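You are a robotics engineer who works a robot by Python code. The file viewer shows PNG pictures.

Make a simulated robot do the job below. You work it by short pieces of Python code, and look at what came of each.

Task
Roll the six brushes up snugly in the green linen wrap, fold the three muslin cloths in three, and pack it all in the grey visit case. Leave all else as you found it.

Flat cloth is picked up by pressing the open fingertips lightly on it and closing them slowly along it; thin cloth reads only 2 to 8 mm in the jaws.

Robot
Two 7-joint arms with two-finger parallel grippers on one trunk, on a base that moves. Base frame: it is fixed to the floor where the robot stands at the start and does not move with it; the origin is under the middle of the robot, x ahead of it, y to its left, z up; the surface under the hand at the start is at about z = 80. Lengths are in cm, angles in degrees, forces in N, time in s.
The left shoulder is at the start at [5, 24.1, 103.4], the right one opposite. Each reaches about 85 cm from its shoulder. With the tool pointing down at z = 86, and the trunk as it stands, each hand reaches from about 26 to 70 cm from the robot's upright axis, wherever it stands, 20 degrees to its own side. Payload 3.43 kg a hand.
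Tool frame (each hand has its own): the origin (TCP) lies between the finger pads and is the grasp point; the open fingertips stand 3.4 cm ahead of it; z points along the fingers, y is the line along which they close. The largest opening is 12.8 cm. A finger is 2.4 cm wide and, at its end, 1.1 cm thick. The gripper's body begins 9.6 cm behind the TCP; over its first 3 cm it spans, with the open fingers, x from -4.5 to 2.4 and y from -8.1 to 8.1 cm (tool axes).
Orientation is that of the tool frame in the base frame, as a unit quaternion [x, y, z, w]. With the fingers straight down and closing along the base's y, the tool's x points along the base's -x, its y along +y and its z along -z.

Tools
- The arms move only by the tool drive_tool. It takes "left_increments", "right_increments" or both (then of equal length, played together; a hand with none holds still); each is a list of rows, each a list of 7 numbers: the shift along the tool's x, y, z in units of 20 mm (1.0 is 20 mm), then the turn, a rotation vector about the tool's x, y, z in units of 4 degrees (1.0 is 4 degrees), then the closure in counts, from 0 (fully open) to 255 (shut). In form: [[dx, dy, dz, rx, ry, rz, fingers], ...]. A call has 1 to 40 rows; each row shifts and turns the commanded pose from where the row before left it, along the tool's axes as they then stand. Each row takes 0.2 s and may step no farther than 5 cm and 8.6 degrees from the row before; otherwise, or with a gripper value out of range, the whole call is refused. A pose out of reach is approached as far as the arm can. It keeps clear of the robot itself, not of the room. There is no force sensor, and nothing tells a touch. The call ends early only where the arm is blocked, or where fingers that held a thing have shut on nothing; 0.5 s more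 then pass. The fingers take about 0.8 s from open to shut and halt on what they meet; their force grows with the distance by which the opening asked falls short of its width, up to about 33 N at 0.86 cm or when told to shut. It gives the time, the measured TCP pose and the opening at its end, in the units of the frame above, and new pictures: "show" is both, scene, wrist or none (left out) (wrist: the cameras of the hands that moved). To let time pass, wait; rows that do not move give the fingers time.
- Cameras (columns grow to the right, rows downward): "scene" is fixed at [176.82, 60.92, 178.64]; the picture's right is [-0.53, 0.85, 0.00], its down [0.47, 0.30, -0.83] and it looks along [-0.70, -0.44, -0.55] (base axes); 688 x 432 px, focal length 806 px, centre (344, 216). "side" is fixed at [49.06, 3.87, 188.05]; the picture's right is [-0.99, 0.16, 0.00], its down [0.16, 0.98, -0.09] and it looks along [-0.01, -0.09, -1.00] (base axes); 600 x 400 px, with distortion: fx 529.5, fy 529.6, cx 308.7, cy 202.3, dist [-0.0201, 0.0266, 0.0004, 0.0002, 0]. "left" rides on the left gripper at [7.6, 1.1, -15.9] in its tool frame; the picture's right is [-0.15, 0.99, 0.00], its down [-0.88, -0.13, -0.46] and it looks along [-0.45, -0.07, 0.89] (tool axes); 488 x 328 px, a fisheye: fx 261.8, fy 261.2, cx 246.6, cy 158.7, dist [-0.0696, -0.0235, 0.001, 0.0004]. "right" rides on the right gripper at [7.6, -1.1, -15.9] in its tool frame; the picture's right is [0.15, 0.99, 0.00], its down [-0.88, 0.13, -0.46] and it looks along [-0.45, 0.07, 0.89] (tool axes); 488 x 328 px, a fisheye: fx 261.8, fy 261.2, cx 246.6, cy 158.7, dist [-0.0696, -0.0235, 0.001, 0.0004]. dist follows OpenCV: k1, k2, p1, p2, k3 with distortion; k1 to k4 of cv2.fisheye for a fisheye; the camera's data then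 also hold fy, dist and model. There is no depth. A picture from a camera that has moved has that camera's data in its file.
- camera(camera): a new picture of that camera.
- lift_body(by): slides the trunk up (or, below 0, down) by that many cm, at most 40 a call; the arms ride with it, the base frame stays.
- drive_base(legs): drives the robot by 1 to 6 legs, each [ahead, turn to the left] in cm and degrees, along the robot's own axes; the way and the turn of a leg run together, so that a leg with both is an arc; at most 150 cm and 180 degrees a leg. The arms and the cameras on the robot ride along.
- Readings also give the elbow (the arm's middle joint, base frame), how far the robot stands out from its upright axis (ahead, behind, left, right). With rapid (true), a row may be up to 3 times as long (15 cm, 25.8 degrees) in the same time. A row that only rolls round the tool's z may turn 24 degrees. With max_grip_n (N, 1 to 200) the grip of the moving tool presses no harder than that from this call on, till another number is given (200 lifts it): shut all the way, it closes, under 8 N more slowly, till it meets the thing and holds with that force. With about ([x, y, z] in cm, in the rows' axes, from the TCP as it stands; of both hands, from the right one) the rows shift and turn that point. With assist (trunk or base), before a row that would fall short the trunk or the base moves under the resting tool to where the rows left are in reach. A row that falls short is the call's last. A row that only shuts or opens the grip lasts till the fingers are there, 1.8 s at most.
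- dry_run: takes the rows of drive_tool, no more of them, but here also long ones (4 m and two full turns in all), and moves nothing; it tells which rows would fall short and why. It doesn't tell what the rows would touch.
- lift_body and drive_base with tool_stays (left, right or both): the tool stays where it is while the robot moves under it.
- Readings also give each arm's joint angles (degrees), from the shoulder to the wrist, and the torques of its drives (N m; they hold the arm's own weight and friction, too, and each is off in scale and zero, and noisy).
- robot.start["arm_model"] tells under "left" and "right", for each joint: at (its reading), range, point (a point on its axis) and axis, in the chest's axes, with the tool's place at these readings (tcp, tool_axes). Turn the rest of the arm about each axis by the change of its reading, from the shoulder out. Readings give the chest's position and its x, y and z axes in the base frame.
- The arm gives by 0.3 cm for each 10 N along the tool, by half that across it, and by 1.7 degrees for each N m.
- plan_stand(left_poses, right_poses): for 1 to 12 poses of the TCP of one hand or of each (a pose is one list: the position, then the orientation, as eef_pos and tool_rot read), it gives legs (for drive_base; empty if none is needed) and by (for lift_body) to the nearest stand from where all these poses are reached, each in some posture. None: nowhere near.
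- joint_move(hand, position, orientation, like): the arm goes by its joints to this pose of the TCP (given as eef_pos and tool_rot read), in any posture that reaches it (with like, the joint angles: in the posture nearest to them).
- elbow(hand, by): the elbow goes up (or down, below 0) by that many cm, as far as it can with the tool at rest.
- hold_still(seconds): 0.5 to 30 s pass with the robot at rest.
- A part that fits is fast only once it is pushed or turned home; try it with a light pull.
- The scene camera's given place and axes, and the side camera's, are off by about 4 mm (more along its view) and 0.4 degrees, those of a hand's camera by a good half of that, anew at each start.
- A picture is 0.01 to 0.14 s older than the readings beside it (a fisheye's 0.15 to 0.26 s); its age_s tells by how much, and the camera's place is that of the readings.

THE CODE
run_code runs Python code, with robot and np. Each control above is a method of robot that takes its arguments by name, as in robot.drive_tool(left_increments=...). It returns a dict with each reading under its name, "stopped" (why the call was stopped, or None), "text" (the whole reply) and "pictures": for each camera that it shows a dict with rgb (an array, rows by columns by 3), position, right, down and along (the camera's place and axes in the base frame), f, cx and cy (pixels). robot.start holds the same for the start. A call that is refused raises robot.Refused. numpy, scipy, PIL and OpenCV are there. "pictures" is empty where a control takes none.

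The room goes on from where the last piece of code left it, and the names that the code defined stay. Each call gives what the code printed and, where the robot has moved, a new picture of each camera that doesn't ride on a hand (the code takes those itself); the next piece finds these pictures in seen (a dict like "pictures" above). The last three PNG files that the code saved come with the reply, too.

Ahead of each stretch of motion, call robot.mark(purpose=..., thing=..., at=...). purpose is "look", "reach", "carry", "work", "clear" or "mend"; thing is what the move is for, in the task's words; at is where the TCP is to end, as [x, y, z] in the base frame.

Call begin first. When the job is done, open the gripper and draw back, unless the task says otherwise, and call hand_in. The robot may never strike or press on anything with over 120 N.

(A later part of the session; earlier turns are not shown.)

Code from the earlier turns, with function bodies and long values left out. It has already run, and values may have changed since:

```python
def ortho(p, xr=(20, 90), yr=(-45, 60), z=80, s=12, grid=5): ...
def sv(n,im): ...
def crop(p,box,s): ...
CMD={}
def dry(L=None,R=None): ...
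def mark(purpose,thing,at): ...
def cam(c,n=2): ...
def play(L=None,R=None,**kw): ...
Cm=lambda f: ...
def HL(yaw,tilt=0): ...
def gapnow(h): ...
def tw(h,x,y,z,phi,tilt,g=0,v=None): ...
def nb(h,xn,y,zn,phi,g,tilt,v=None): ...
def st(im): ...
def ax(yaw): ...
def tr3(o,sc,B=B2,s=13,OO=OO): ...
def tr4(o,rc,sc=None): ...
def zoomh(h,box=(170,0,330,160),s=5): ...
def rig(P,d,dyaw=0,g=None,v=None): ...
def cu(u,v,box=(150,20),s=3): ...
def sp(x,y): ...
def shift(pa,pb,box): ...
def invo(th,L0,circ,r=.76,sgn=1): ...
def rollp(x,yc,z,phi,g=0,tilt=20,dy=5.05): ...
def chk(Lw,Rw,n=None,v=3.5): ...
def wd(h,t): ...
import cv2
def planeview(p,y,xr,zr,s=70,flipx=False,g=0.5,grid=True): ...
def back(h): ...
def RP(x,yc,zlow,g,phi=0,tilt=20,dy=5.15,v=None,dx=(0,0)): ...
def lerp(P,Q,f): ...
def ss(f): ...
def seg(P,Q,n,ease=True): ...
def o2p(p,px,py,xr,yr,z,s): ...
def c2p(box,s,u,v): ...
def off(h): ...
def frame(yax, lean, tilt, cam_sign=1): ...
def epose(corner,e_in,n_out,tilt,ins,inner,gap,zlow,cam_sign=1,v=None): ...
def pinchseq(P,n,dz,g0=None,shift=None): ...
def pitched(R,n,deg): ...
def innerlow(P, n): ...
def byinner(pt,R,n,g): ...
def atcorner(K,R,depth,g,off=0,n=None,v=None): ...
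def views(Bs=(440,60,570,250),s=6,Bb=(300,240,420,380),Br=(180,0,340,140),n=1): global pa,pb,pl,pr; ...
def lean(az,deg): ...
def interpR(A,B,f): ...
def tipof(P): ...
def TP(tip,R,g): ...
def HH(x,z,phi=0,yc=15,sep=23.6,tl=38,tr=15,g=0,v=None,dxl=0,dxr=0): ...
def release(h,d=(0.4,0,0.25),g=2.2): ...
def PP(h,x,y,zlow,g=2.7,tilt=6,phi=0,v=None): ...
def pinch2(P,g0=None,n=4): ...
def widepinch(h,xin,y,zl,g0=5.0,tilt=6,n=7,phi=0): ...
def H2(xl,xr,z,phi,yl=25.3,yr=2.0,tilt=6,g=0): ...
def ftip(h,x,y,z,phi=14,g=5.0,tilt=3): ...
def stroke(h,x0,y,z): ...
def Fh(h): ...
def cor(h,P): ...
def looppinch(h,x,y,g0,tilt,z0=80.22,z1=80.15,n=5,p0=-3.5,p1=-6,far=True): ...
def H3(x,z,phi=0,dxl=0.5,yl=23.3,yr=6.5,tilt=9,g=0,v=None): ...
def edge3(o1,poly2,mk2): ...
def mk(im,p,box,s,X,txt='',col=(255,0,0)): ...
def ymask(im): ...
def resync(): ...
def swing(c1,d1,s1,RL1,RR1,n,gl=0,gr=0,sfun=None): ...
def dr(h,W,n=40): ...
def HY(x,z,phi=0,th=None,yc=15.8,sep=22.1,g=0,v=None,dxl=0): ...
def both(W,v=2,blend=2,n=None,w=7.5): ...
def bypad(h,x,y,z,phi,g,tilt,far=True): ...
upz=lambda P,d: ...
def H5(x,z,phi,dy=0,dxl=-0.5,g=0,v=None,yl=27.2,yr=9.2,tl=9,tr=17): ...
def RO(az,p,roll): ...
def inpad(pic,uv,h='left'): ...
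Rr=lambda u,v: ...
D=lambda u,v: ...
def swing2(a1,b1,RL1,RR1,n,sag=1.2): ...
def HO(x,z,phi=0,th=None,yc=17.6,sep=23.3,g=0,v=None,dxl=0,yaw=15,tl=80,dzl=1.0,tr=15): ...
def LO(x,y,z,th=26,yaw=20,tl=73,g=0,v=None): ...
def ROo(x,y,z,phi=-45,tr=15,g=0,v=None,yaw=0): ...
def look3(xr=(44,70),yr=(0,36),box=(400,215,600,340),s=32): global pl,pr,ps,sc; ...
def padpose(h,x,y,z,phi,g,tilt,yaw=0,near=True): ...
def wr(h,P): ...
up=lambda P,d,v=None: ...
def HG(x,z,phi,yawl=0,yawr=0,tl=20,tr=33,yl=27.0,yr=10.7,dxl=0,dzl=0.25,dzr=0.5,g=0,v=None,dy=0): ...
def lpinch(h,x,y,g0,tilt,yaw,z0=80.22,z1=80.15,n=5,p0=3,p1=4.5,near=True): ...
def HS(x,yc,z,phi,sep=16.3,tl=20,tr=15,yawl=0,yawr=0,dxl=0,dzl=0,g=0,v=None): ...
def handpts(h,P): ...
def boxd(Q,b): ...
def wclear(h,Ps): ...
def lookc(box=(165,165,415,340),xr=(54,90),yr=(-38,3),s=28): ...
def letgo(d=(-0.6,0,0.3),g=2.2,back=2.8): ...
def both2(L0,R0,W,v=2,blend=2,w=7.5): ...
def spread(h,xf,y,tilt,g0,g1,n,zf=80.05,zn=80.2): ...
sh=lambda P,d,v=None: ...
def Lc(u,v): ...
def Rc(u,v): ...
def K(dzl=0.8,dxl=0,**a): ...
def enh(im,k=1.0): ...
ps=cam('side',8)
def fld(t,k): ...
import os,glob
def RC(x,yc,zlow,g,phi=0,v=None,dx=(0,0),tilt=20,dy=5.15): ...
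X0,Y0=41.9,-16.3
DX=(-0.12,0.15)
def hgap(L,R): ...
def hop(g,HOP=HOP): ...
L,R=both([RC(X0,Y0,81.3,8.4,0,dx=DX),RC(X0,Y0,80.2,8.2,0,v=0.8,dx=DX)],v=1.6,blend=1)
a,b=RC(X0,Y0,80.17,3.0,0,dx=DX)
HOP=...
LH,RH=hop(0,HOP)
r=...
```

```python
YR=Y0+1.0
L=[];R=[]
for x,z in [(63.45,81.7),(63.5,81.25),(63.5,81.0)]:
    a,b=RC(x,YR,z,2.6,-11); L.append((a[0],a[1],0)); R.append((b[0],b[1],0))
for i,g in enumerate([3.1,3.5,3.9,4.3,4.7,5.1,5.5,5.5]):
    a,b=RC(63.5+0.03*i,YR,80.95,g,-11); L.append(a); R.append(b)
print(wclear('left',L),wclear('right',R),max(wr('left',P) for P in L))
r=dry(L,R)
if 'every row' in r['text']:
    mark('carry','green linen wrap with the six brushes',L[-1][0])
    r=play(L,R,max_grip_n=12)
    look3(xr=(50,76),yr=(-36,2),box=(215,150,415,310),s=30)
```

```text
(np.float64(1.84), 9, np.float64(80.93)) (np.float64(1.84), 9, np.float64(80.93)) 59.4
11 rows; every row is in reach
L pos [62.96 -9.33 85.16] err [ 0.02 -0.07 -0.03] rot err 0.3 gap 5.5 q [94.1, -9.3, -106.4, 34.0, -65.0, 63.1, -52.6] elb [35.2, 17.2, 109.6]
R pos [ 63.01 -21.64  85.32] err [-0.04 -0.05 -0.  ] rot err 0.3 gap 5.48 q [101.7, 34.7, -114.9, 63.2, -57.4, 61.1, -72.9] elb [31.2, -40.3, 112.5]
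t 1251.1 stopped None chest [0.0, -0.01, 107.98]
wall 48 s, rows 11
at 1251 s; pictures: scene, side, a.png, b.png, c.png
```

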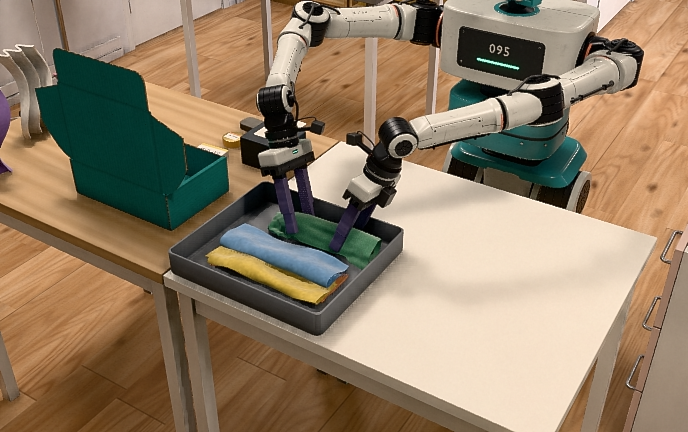

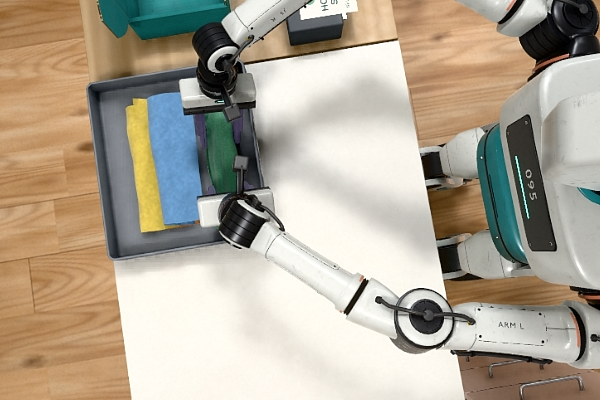

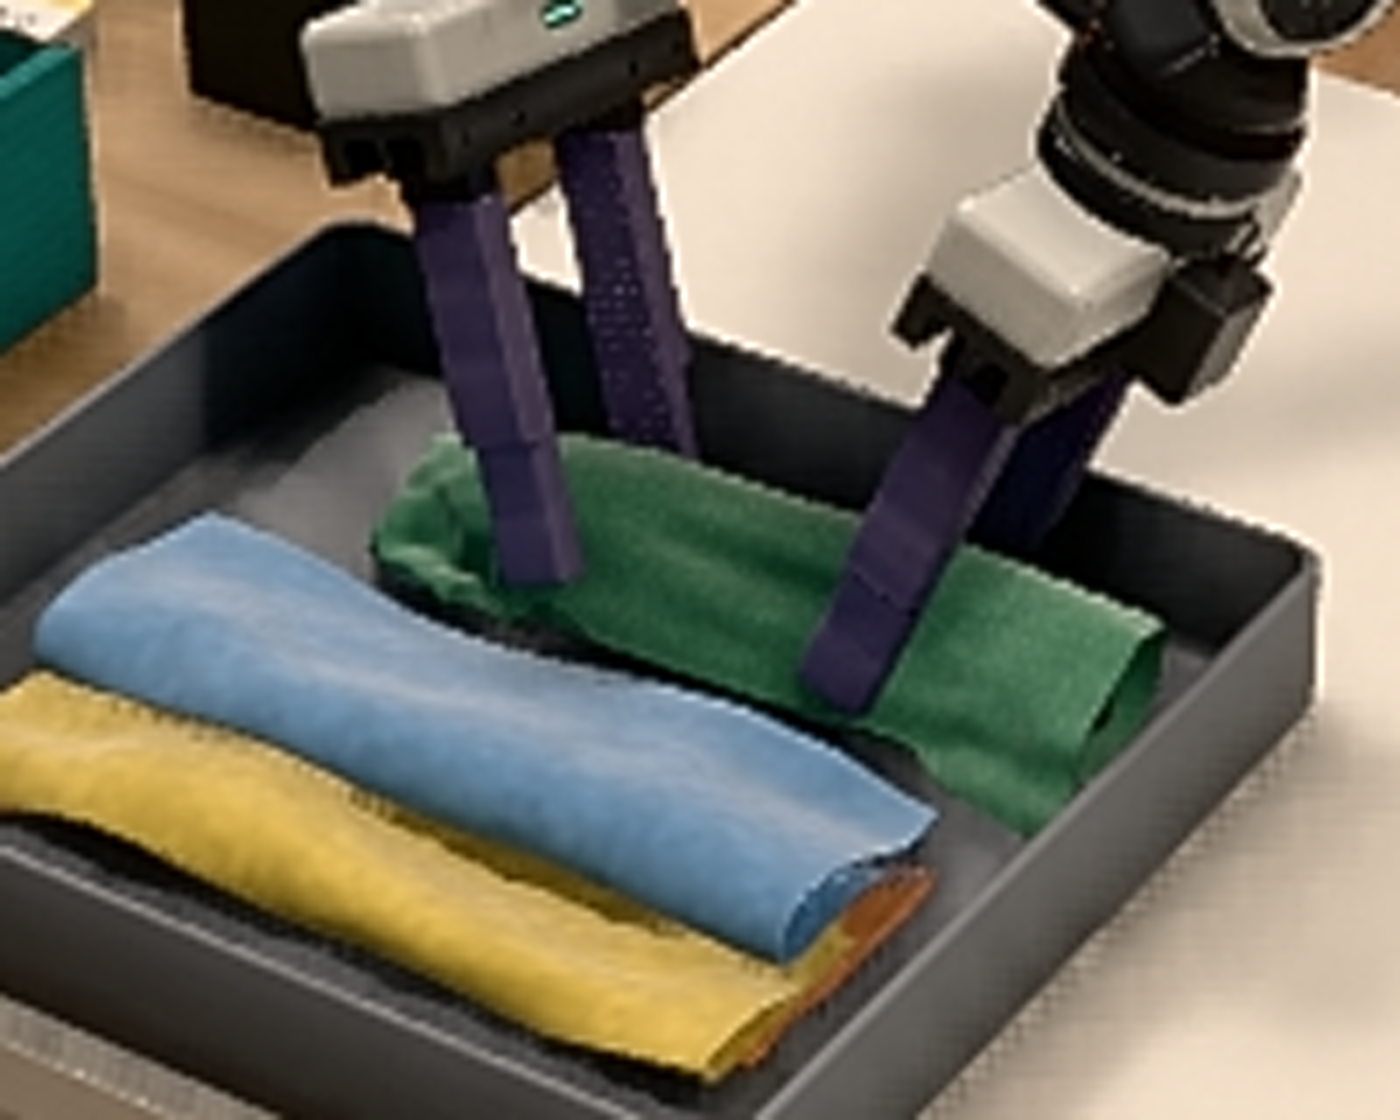

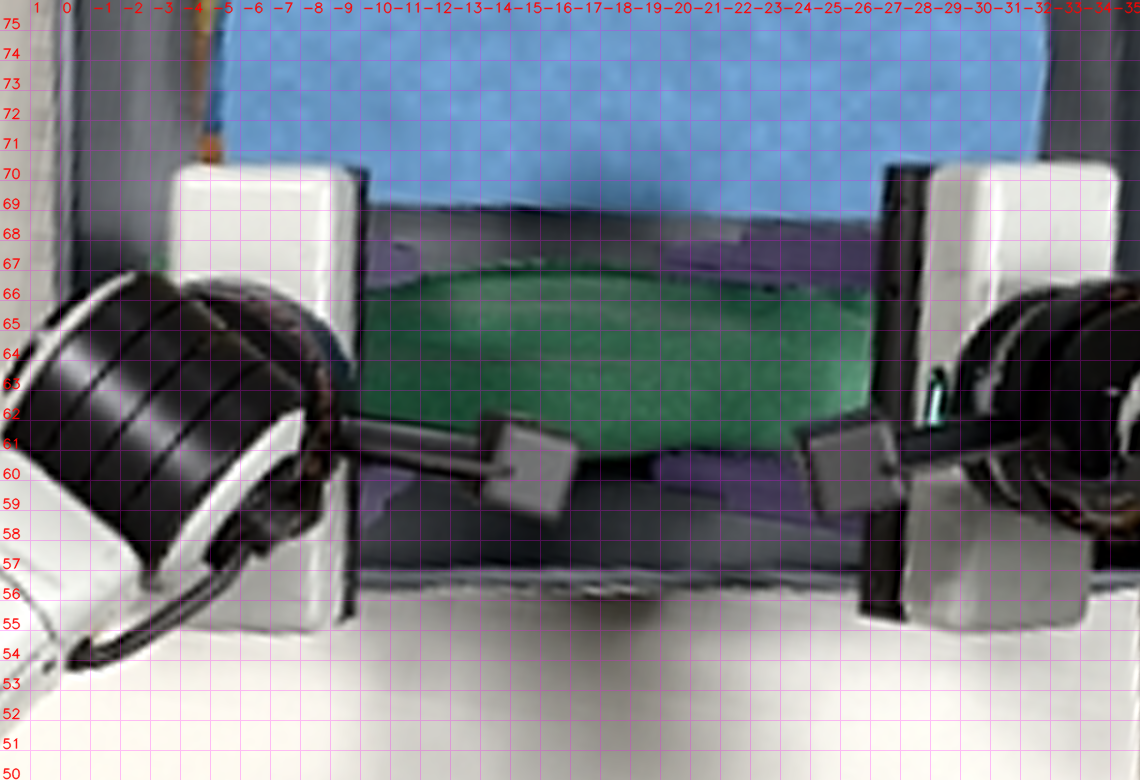

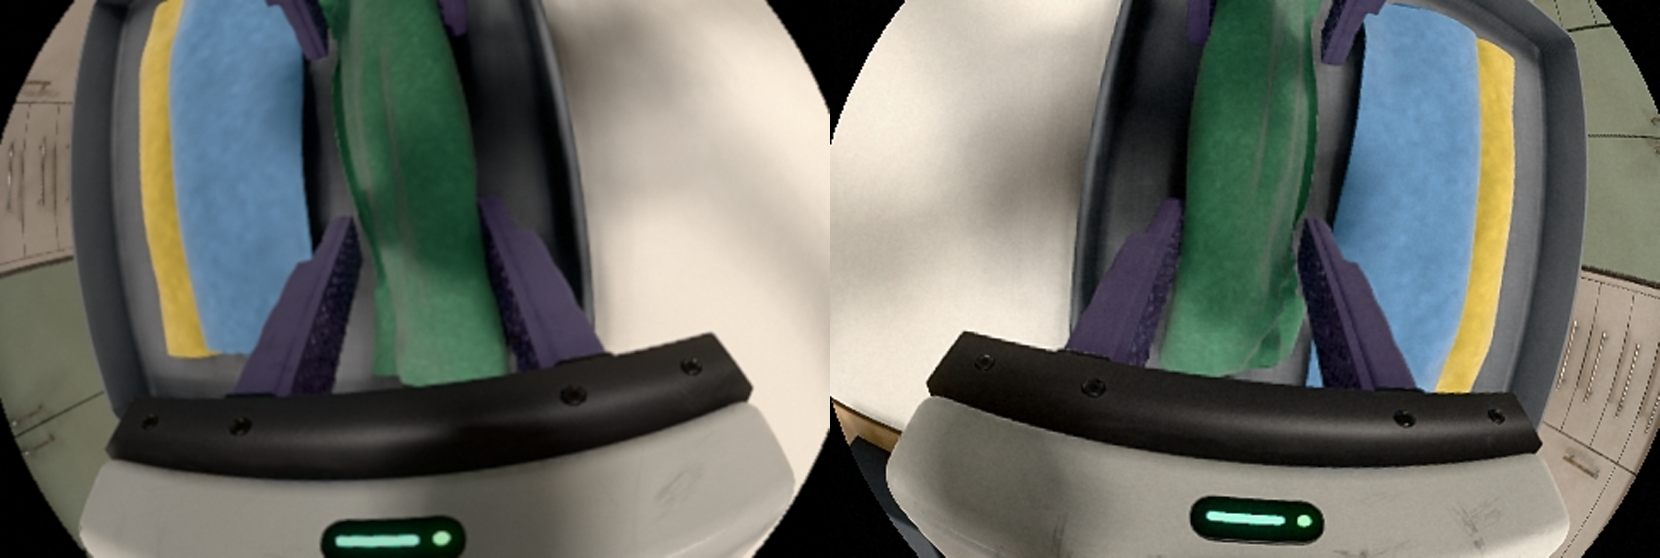

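```python
pl=cam('left',5); pr=cam('right',5); sc=cam('scene',8)
sv('b.png',np.hstack([cv2.resize(enh(pl['rgb'][0:235,165:325]),None,fx=4.5,fy=4.5,interpolation=cv2.INTER_CUBIC),cv2.resize(enh(pr['rgb'][0:235,170:330]),None,fx=4.5,fy=4.5,interpolation=cv2.INTER_CUBIC)]))
sv('a.png',enh(crop(sc,(260,200,390,280),11)))
print(os.listdir('pics')[:10],len(os.listdir('pics')))
```

```text
['1297_scene.json', '738_right.png', '1644_right.json', '4133_left.png', '294_right.json', '2219_left.json', '4373_scene.png', '147_right.json', '3280_right.json', '813_left.json'] 8850
at 1251 s; pictures: b.png, a.png
```

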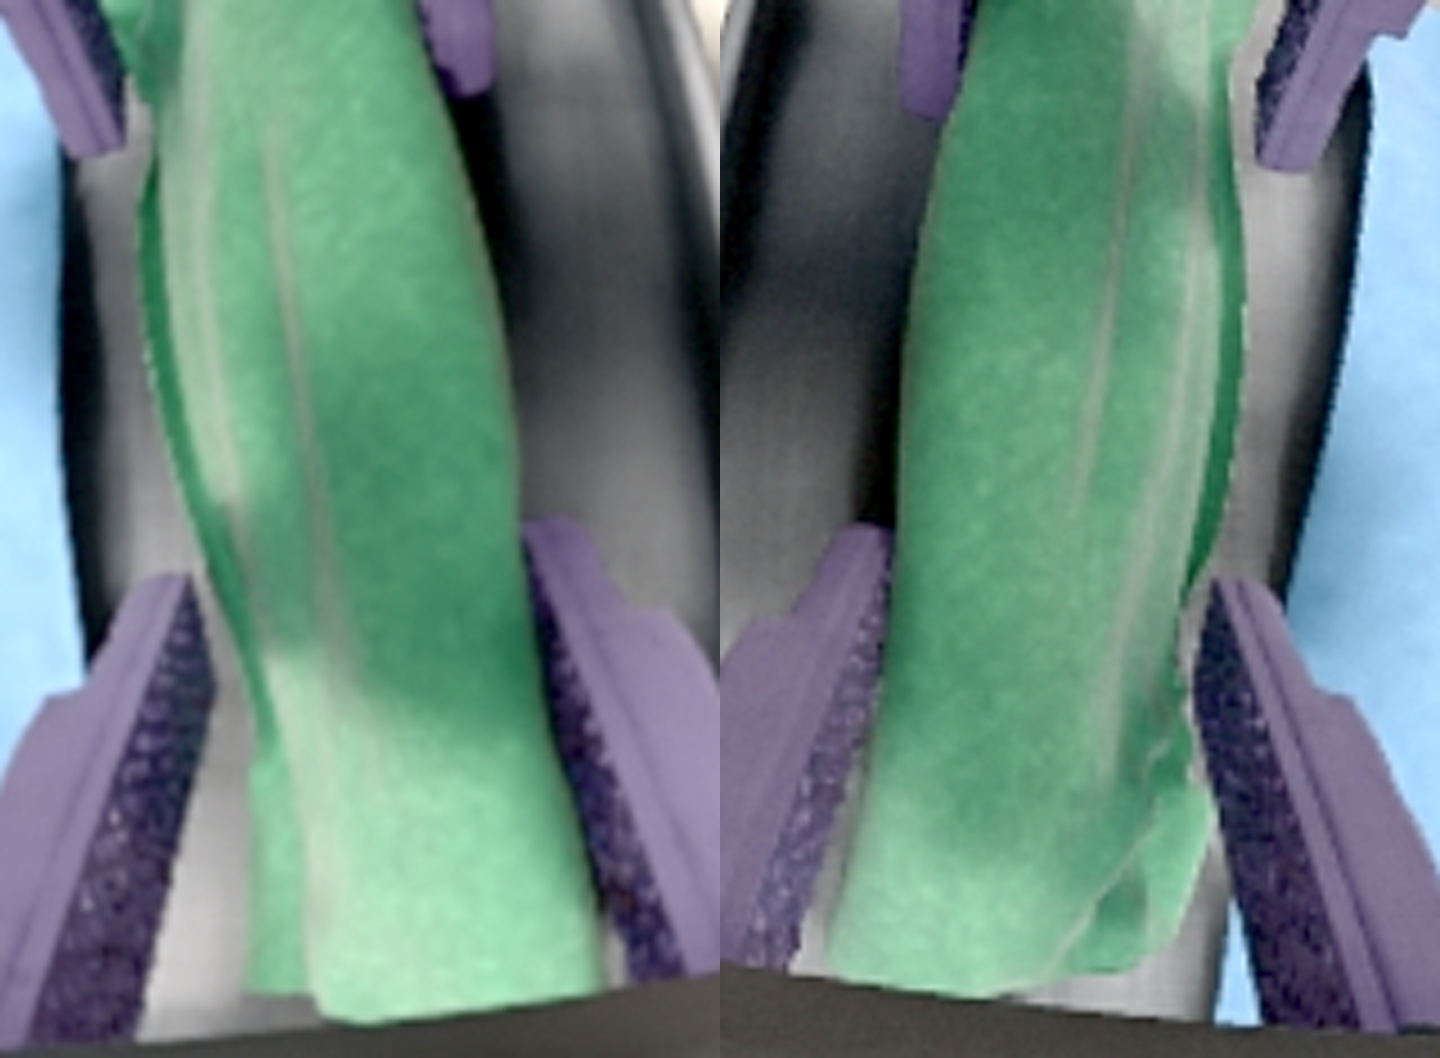

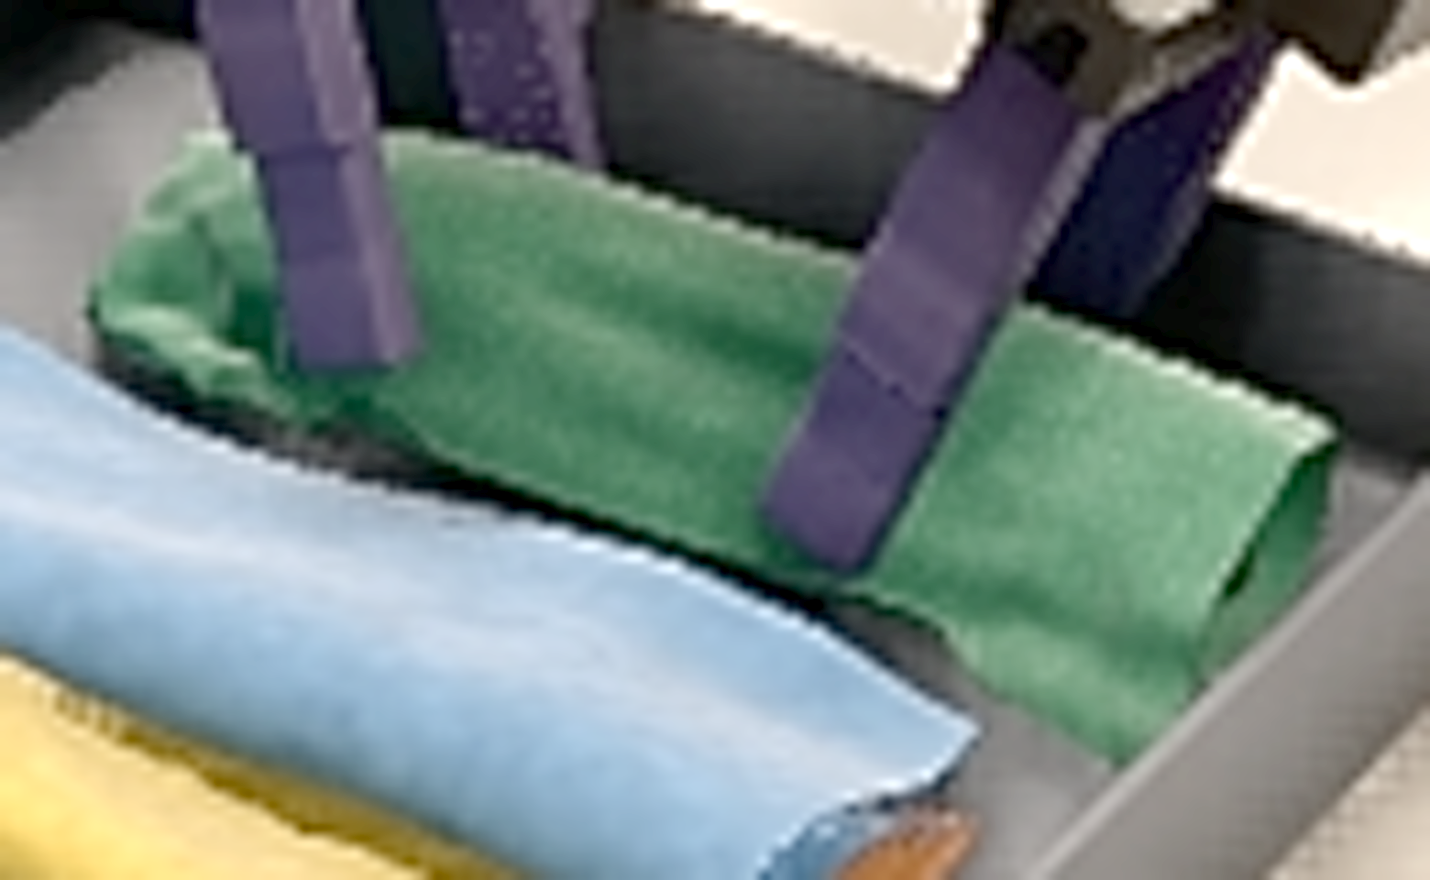

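```python
p0=robot.start['pictures']
print(p0.keys())
s0=dict(ps); s0['rgb']=p0['side']['rgb']
sv('a.png',ortho(s0,xr=(22,90),yr=(-38,44),z=80.3,s=15,grid=2))
sv('b.png',cv2.resize(p0['scene']['rgb'][130:400,280:660],None,fx=3.6,fy=3.6,interpolation=cv2.INTER_CUBIC))
```

```text
dict_keys(['scene', 'right', 'left', 'side'])
at 1251 s; pictures: a.png, b.png
```

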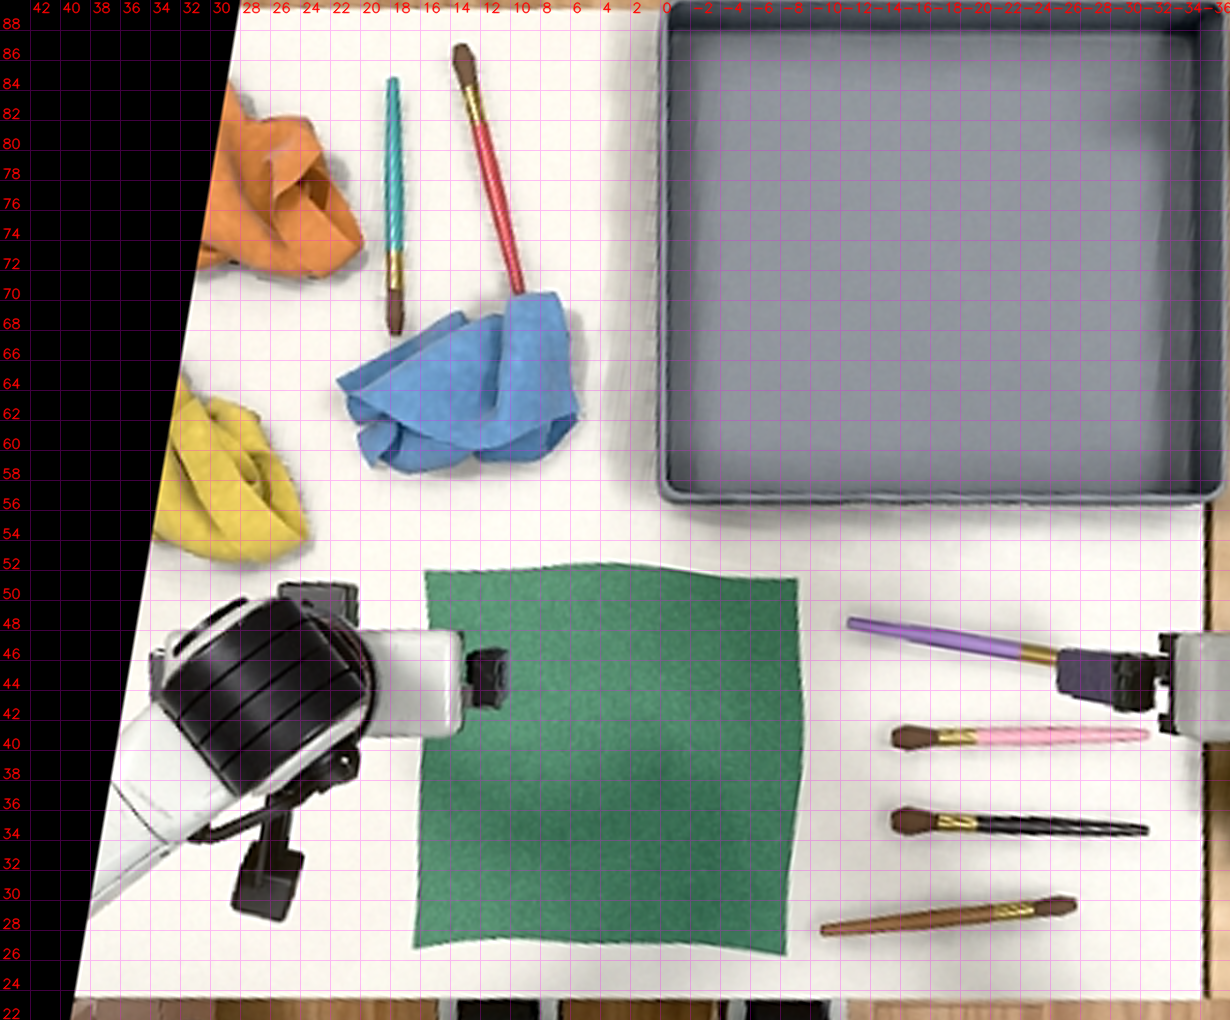

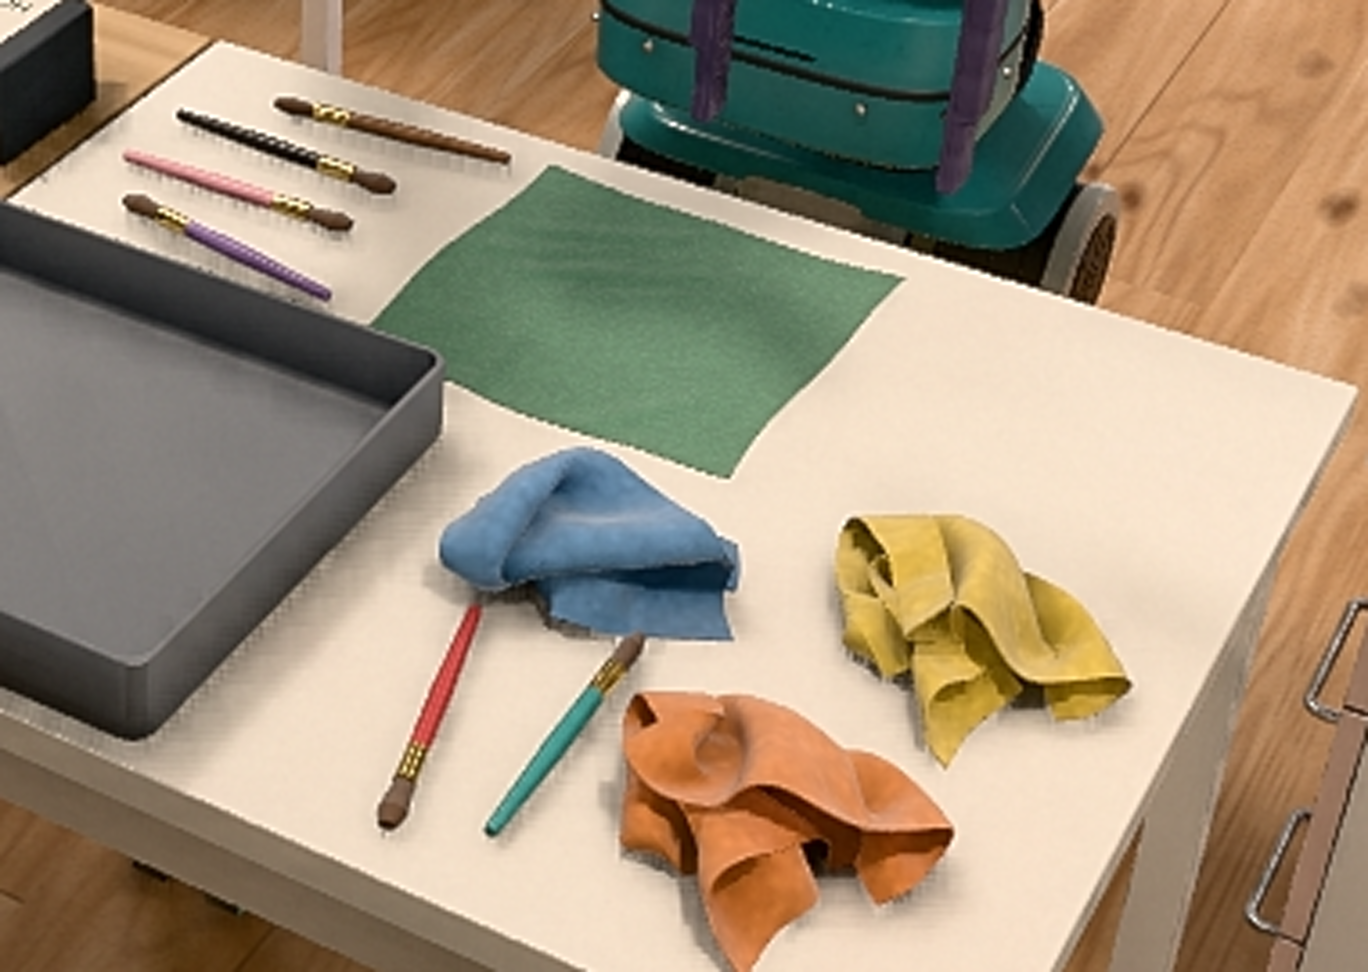

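```python
L=[];R=[]
for x,g,z in [(63.6,5.9,80.97),(63.45,6.3,81.0),(63.35,6.7,81.05),(63.33,6.7,81.1)]:
    a,b=RC(x,YR,z,g,-11); L.append(a); R.append(b)
print(wclear('left',L),wclear('right',R),max(wr('left',P) for P in L))
mark('clear','green linen wrap with the six brushes',L[-1][0])
r=play(L,R)
look3(xr=(50,76),yr=(-36,2),box=(215,150,415,310),s=30)
```

```text
(np.float64(0.97), 2, np.float64(80.95)) (np.float64(0.97), 2, np.float64(80.95)) 59.3
L pos [62.55 -9.33 85.43] err [-0.01 -0.07 -0.03] rot err 0.3 gap 6.72 q [94.9, -8.2, -106.6, 36.9, -65.3, 62.5, -50.9] elb [35.4, 17.8, 110.0]
R pos [ 62.66 -21.61  85.59] err [-0.01 -0.02  0.  ] rot err 0.3 gap 6.7 q [102.2, 35.3, -115.0, 64.6, -57.8, 61.0, -72.2] elb [30.9, -40.6, 112.7]
t 1252.1 stopped None chest [0.0, 0.0, 107.98]
wall 11 s, rows 4
at 1252 s; pictures: scene, side, a.png, b.png, c.png
```

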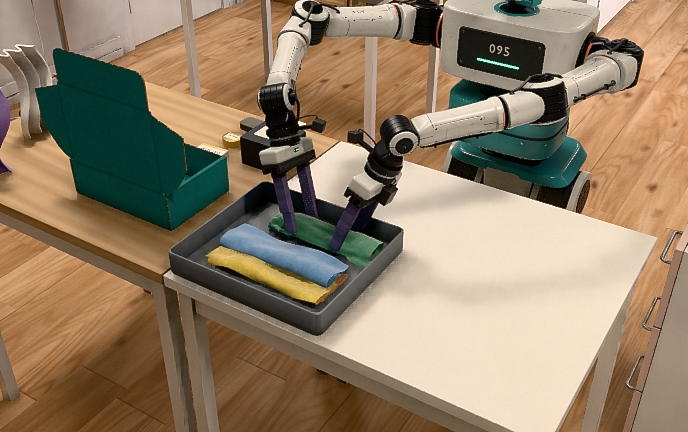

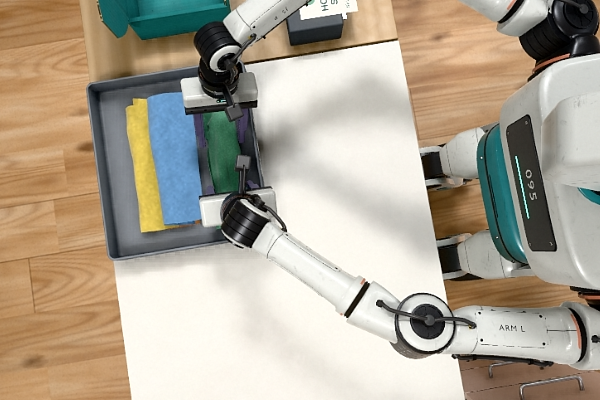

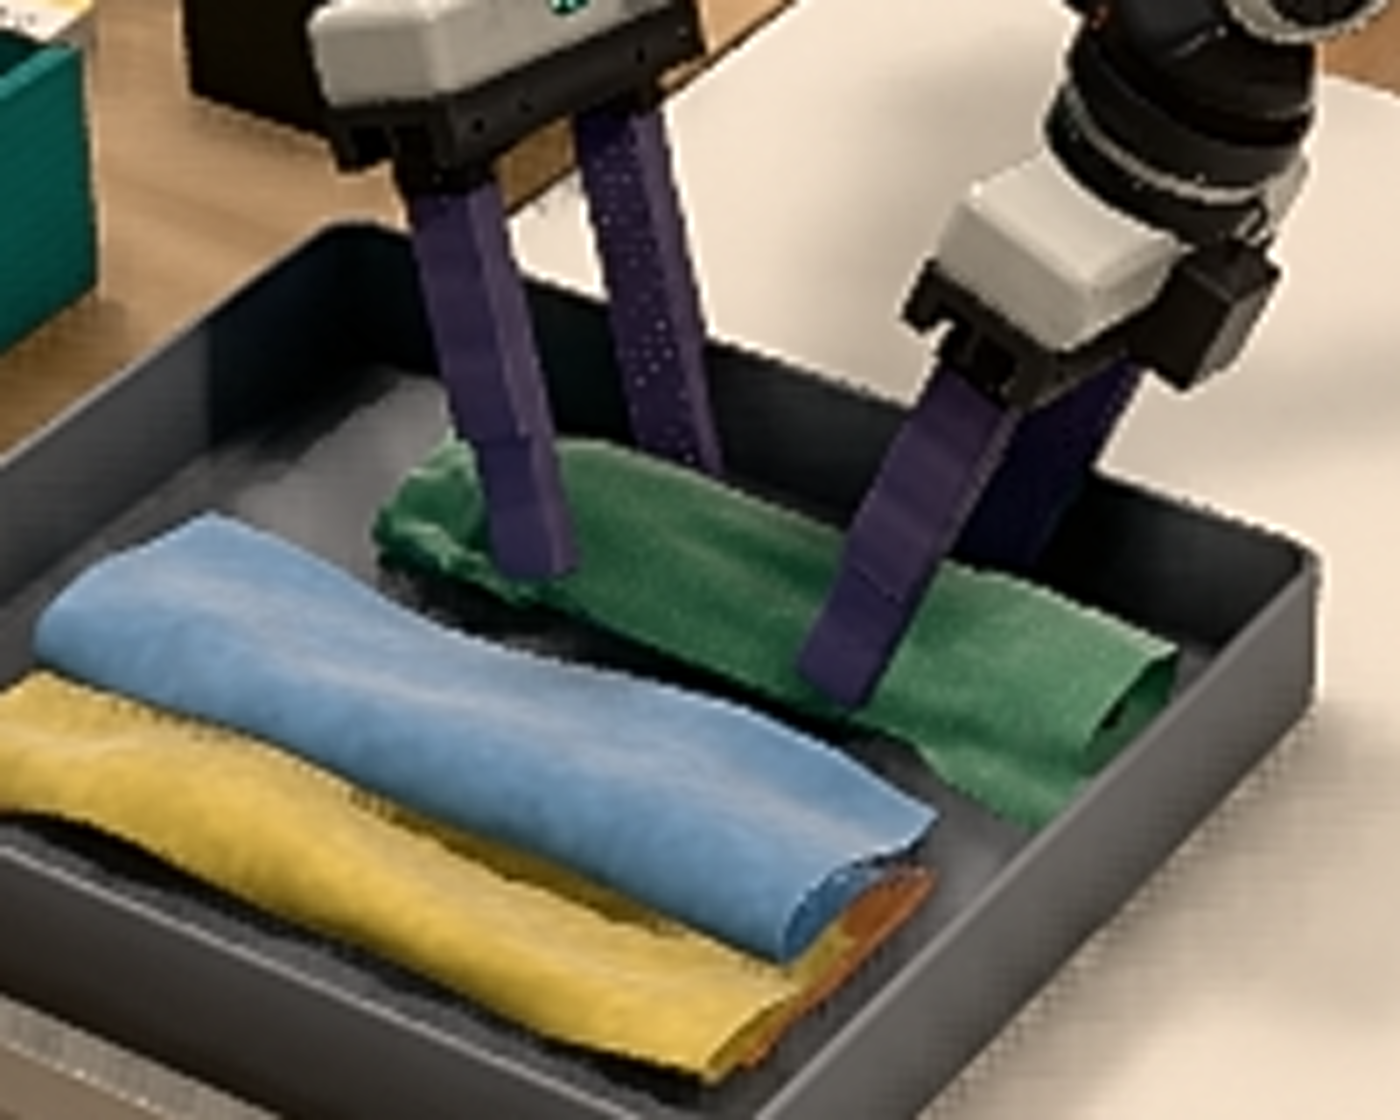

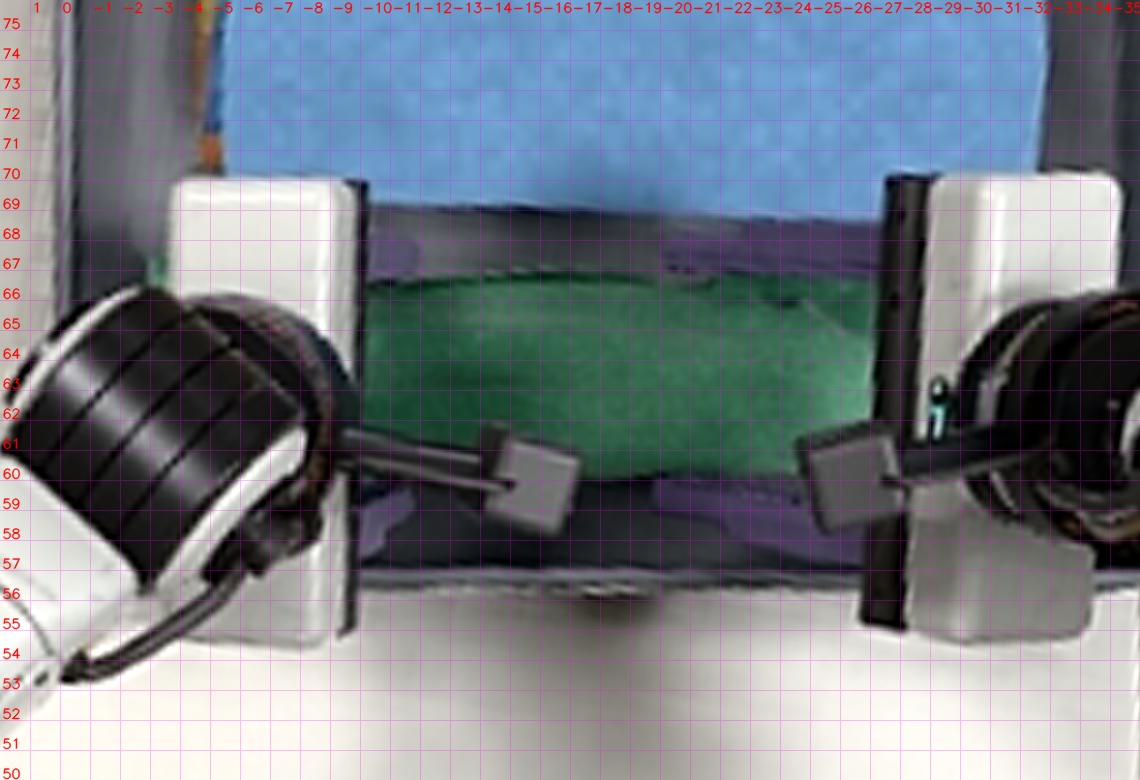

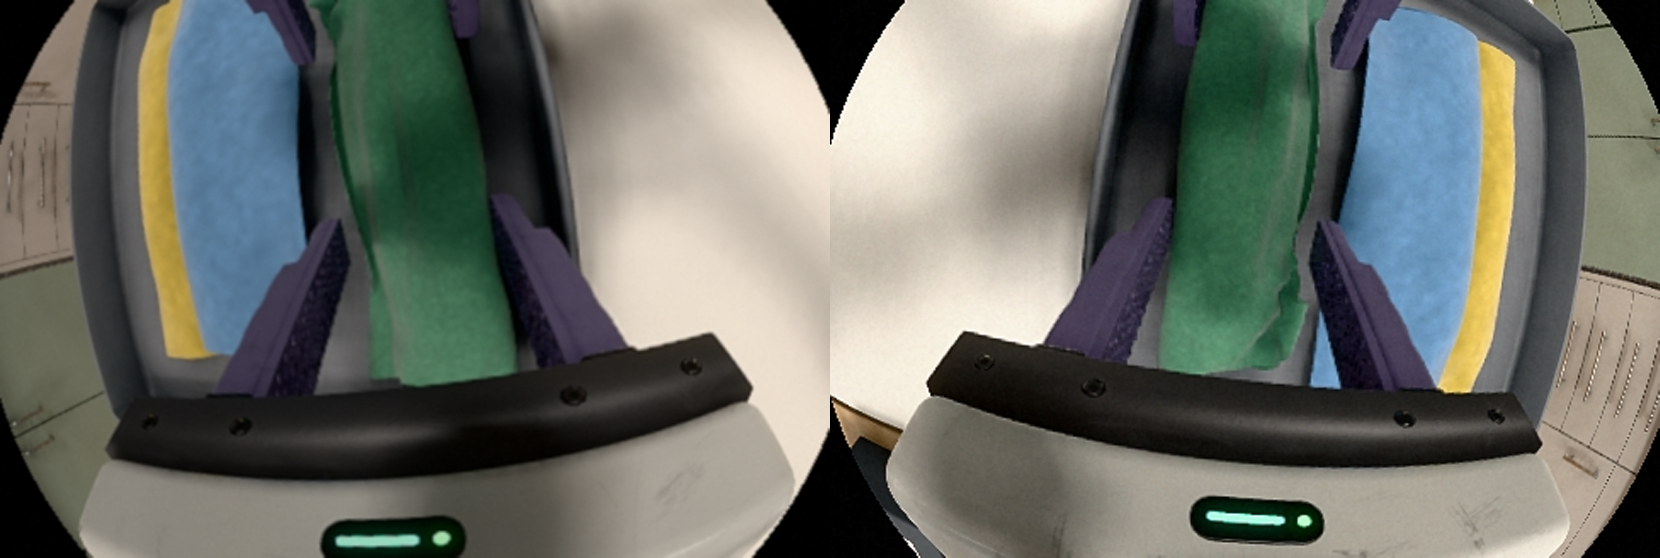

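```python
def FENCE(xf,xn,z,phi=-1.5,v=None,tilt=22,dx=(0,0)):
    return RC((xf+xn)/2,YR,z,xf-xn,phi,v=v,tilt=tilt,dx=dx)
W=[RC(62.4,YR,86.0,6.7,-11,v=1.6),FENCE(66.9,54.9,86.2,-3,v=1.2),FENCE(66.9,54.9,85.9,-2,v=1.0)]
L,R=both(W,v=1.6,blend=1)
print(wclear('left',L),wclear('right',R),max(wr('left',P) for P in L),hgap(L,R))
W2=[FENCE(66.95,54.9,81.4,-2),FENCE(66.3,54.9,80.4,-1.5),FENCE(61.2,55.5,80.6,-1.5)]
L2,R2=both2(L[-1],R[-1],W2,v=1.0,blend=1)
print(wclear('left',L2),wclear('right',R2),max(wr('left',P) for P in L2))
print([(round(tipof(P)[0],1),round(tipof(P)[2],1),round(P[2],1)) for P in L])
r=dry(L+L2,R+R2)
```

```text
(np.float64(0.73), 3, np.float64(81.83)) (np.float64(0.73), 3, np.float64(81.83)) 60.2 4.5
(np.float64(0.69), 8, np.float64(80.45)) (np.float64(0.69), 8, np.float64(80.45)) 60.1
[(np.float64(63.0), np.float64(83.1), np.float64(6.7)), (np.float64(62.7), np.float64(84.6), np.float64(6.7)), (np.float64(62.5), np.float64(86.1), np.float64(6.7)), (np.float64(61.9), np.float64(87.1), np.float64(7.9)), (np.float64(60.9), np.float64(86.9), np.float64(11.5)), (np.float64(60.7), np.float64(86.6), np.float64(12.0))]
15 rows; every row is in reach
at 1252 s; pictures: scene, side
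```

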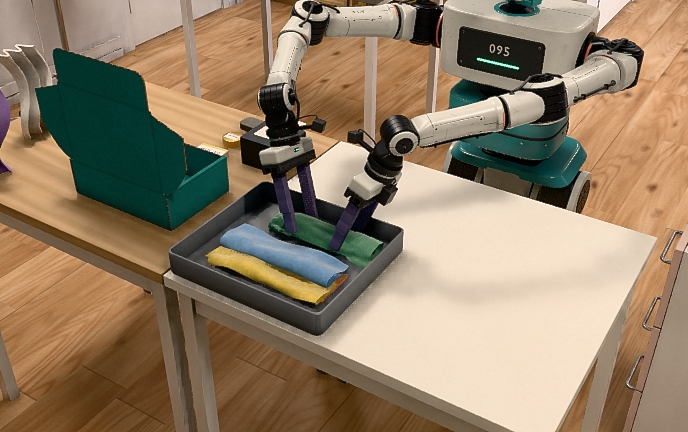

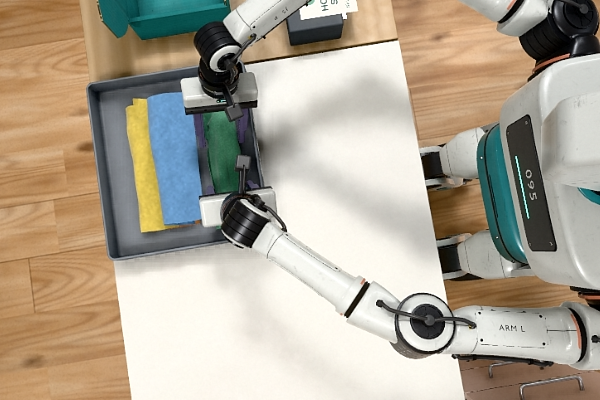

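```python
W=[RC(62.35,YR,86.3,6.7,-11,v=1.6),FENCE(66.9,54.9,86.4,-3,v=1.2),FENCE(66.9,54.9,86.1,-2,v=1.0)]
L,R=both(W,v=1.6,blend=1)
r=dry(L,R)
if 'every row' in r['text']:
    mark('mend','green linen wrap with the six brushes',L[-1][0])
    r=play(L,R)
    look3(xr=(50,76),yr=(-36,2),box=(215,150,415,310),s=30)
    sv('b.png',np.hstack([cv2.resize(enh(pl['rgb'][0:235,130:360]),None,fx=3.3,fy=3.3,interpolation=cv2.INTER_CUBIC),cv2.resize(enh(pr['rgb'][0:235,130:360]),None,fx=3.3,fy=3.3,interpolation=cv2.INTER_CUBIC)]))
    sv('c.png',np.hstack([enh(ortho(pl,xr=(54,72),yr=(-20,0),z=82,s=36,grid=1)),enh(ortho(pr,xr=(54,72),yr=(-32,-12),z=82,s=36,grid=1))]))
```

```text
6 rows; every row is in reach
L pos [60.56 -9.22 89.91] err [-0.07 -0.07 -0.01] rot err 0.1 gap 11.99 q [96.9, -10.7, -101.3, 27.7, -59.2, 75.5, -54.7] elb [34.9, 16.4, 111.2]
R pos [ 60.72 -21.65  90.11] err [-0.02  0.05  0.06] rot err 0.1 gap 11.99 q [104.4, 33.1, -112.0, 57.3, -51.9, 75.8, -72.6] elb [31.3, -39.5, 114.0]
t 1253.8 stopped None chest [0.0, 0.0, 107.98]
wall 10 s, rows 6
at 1254 s; pictures: scene, side, a.png, b.png, c.png
```

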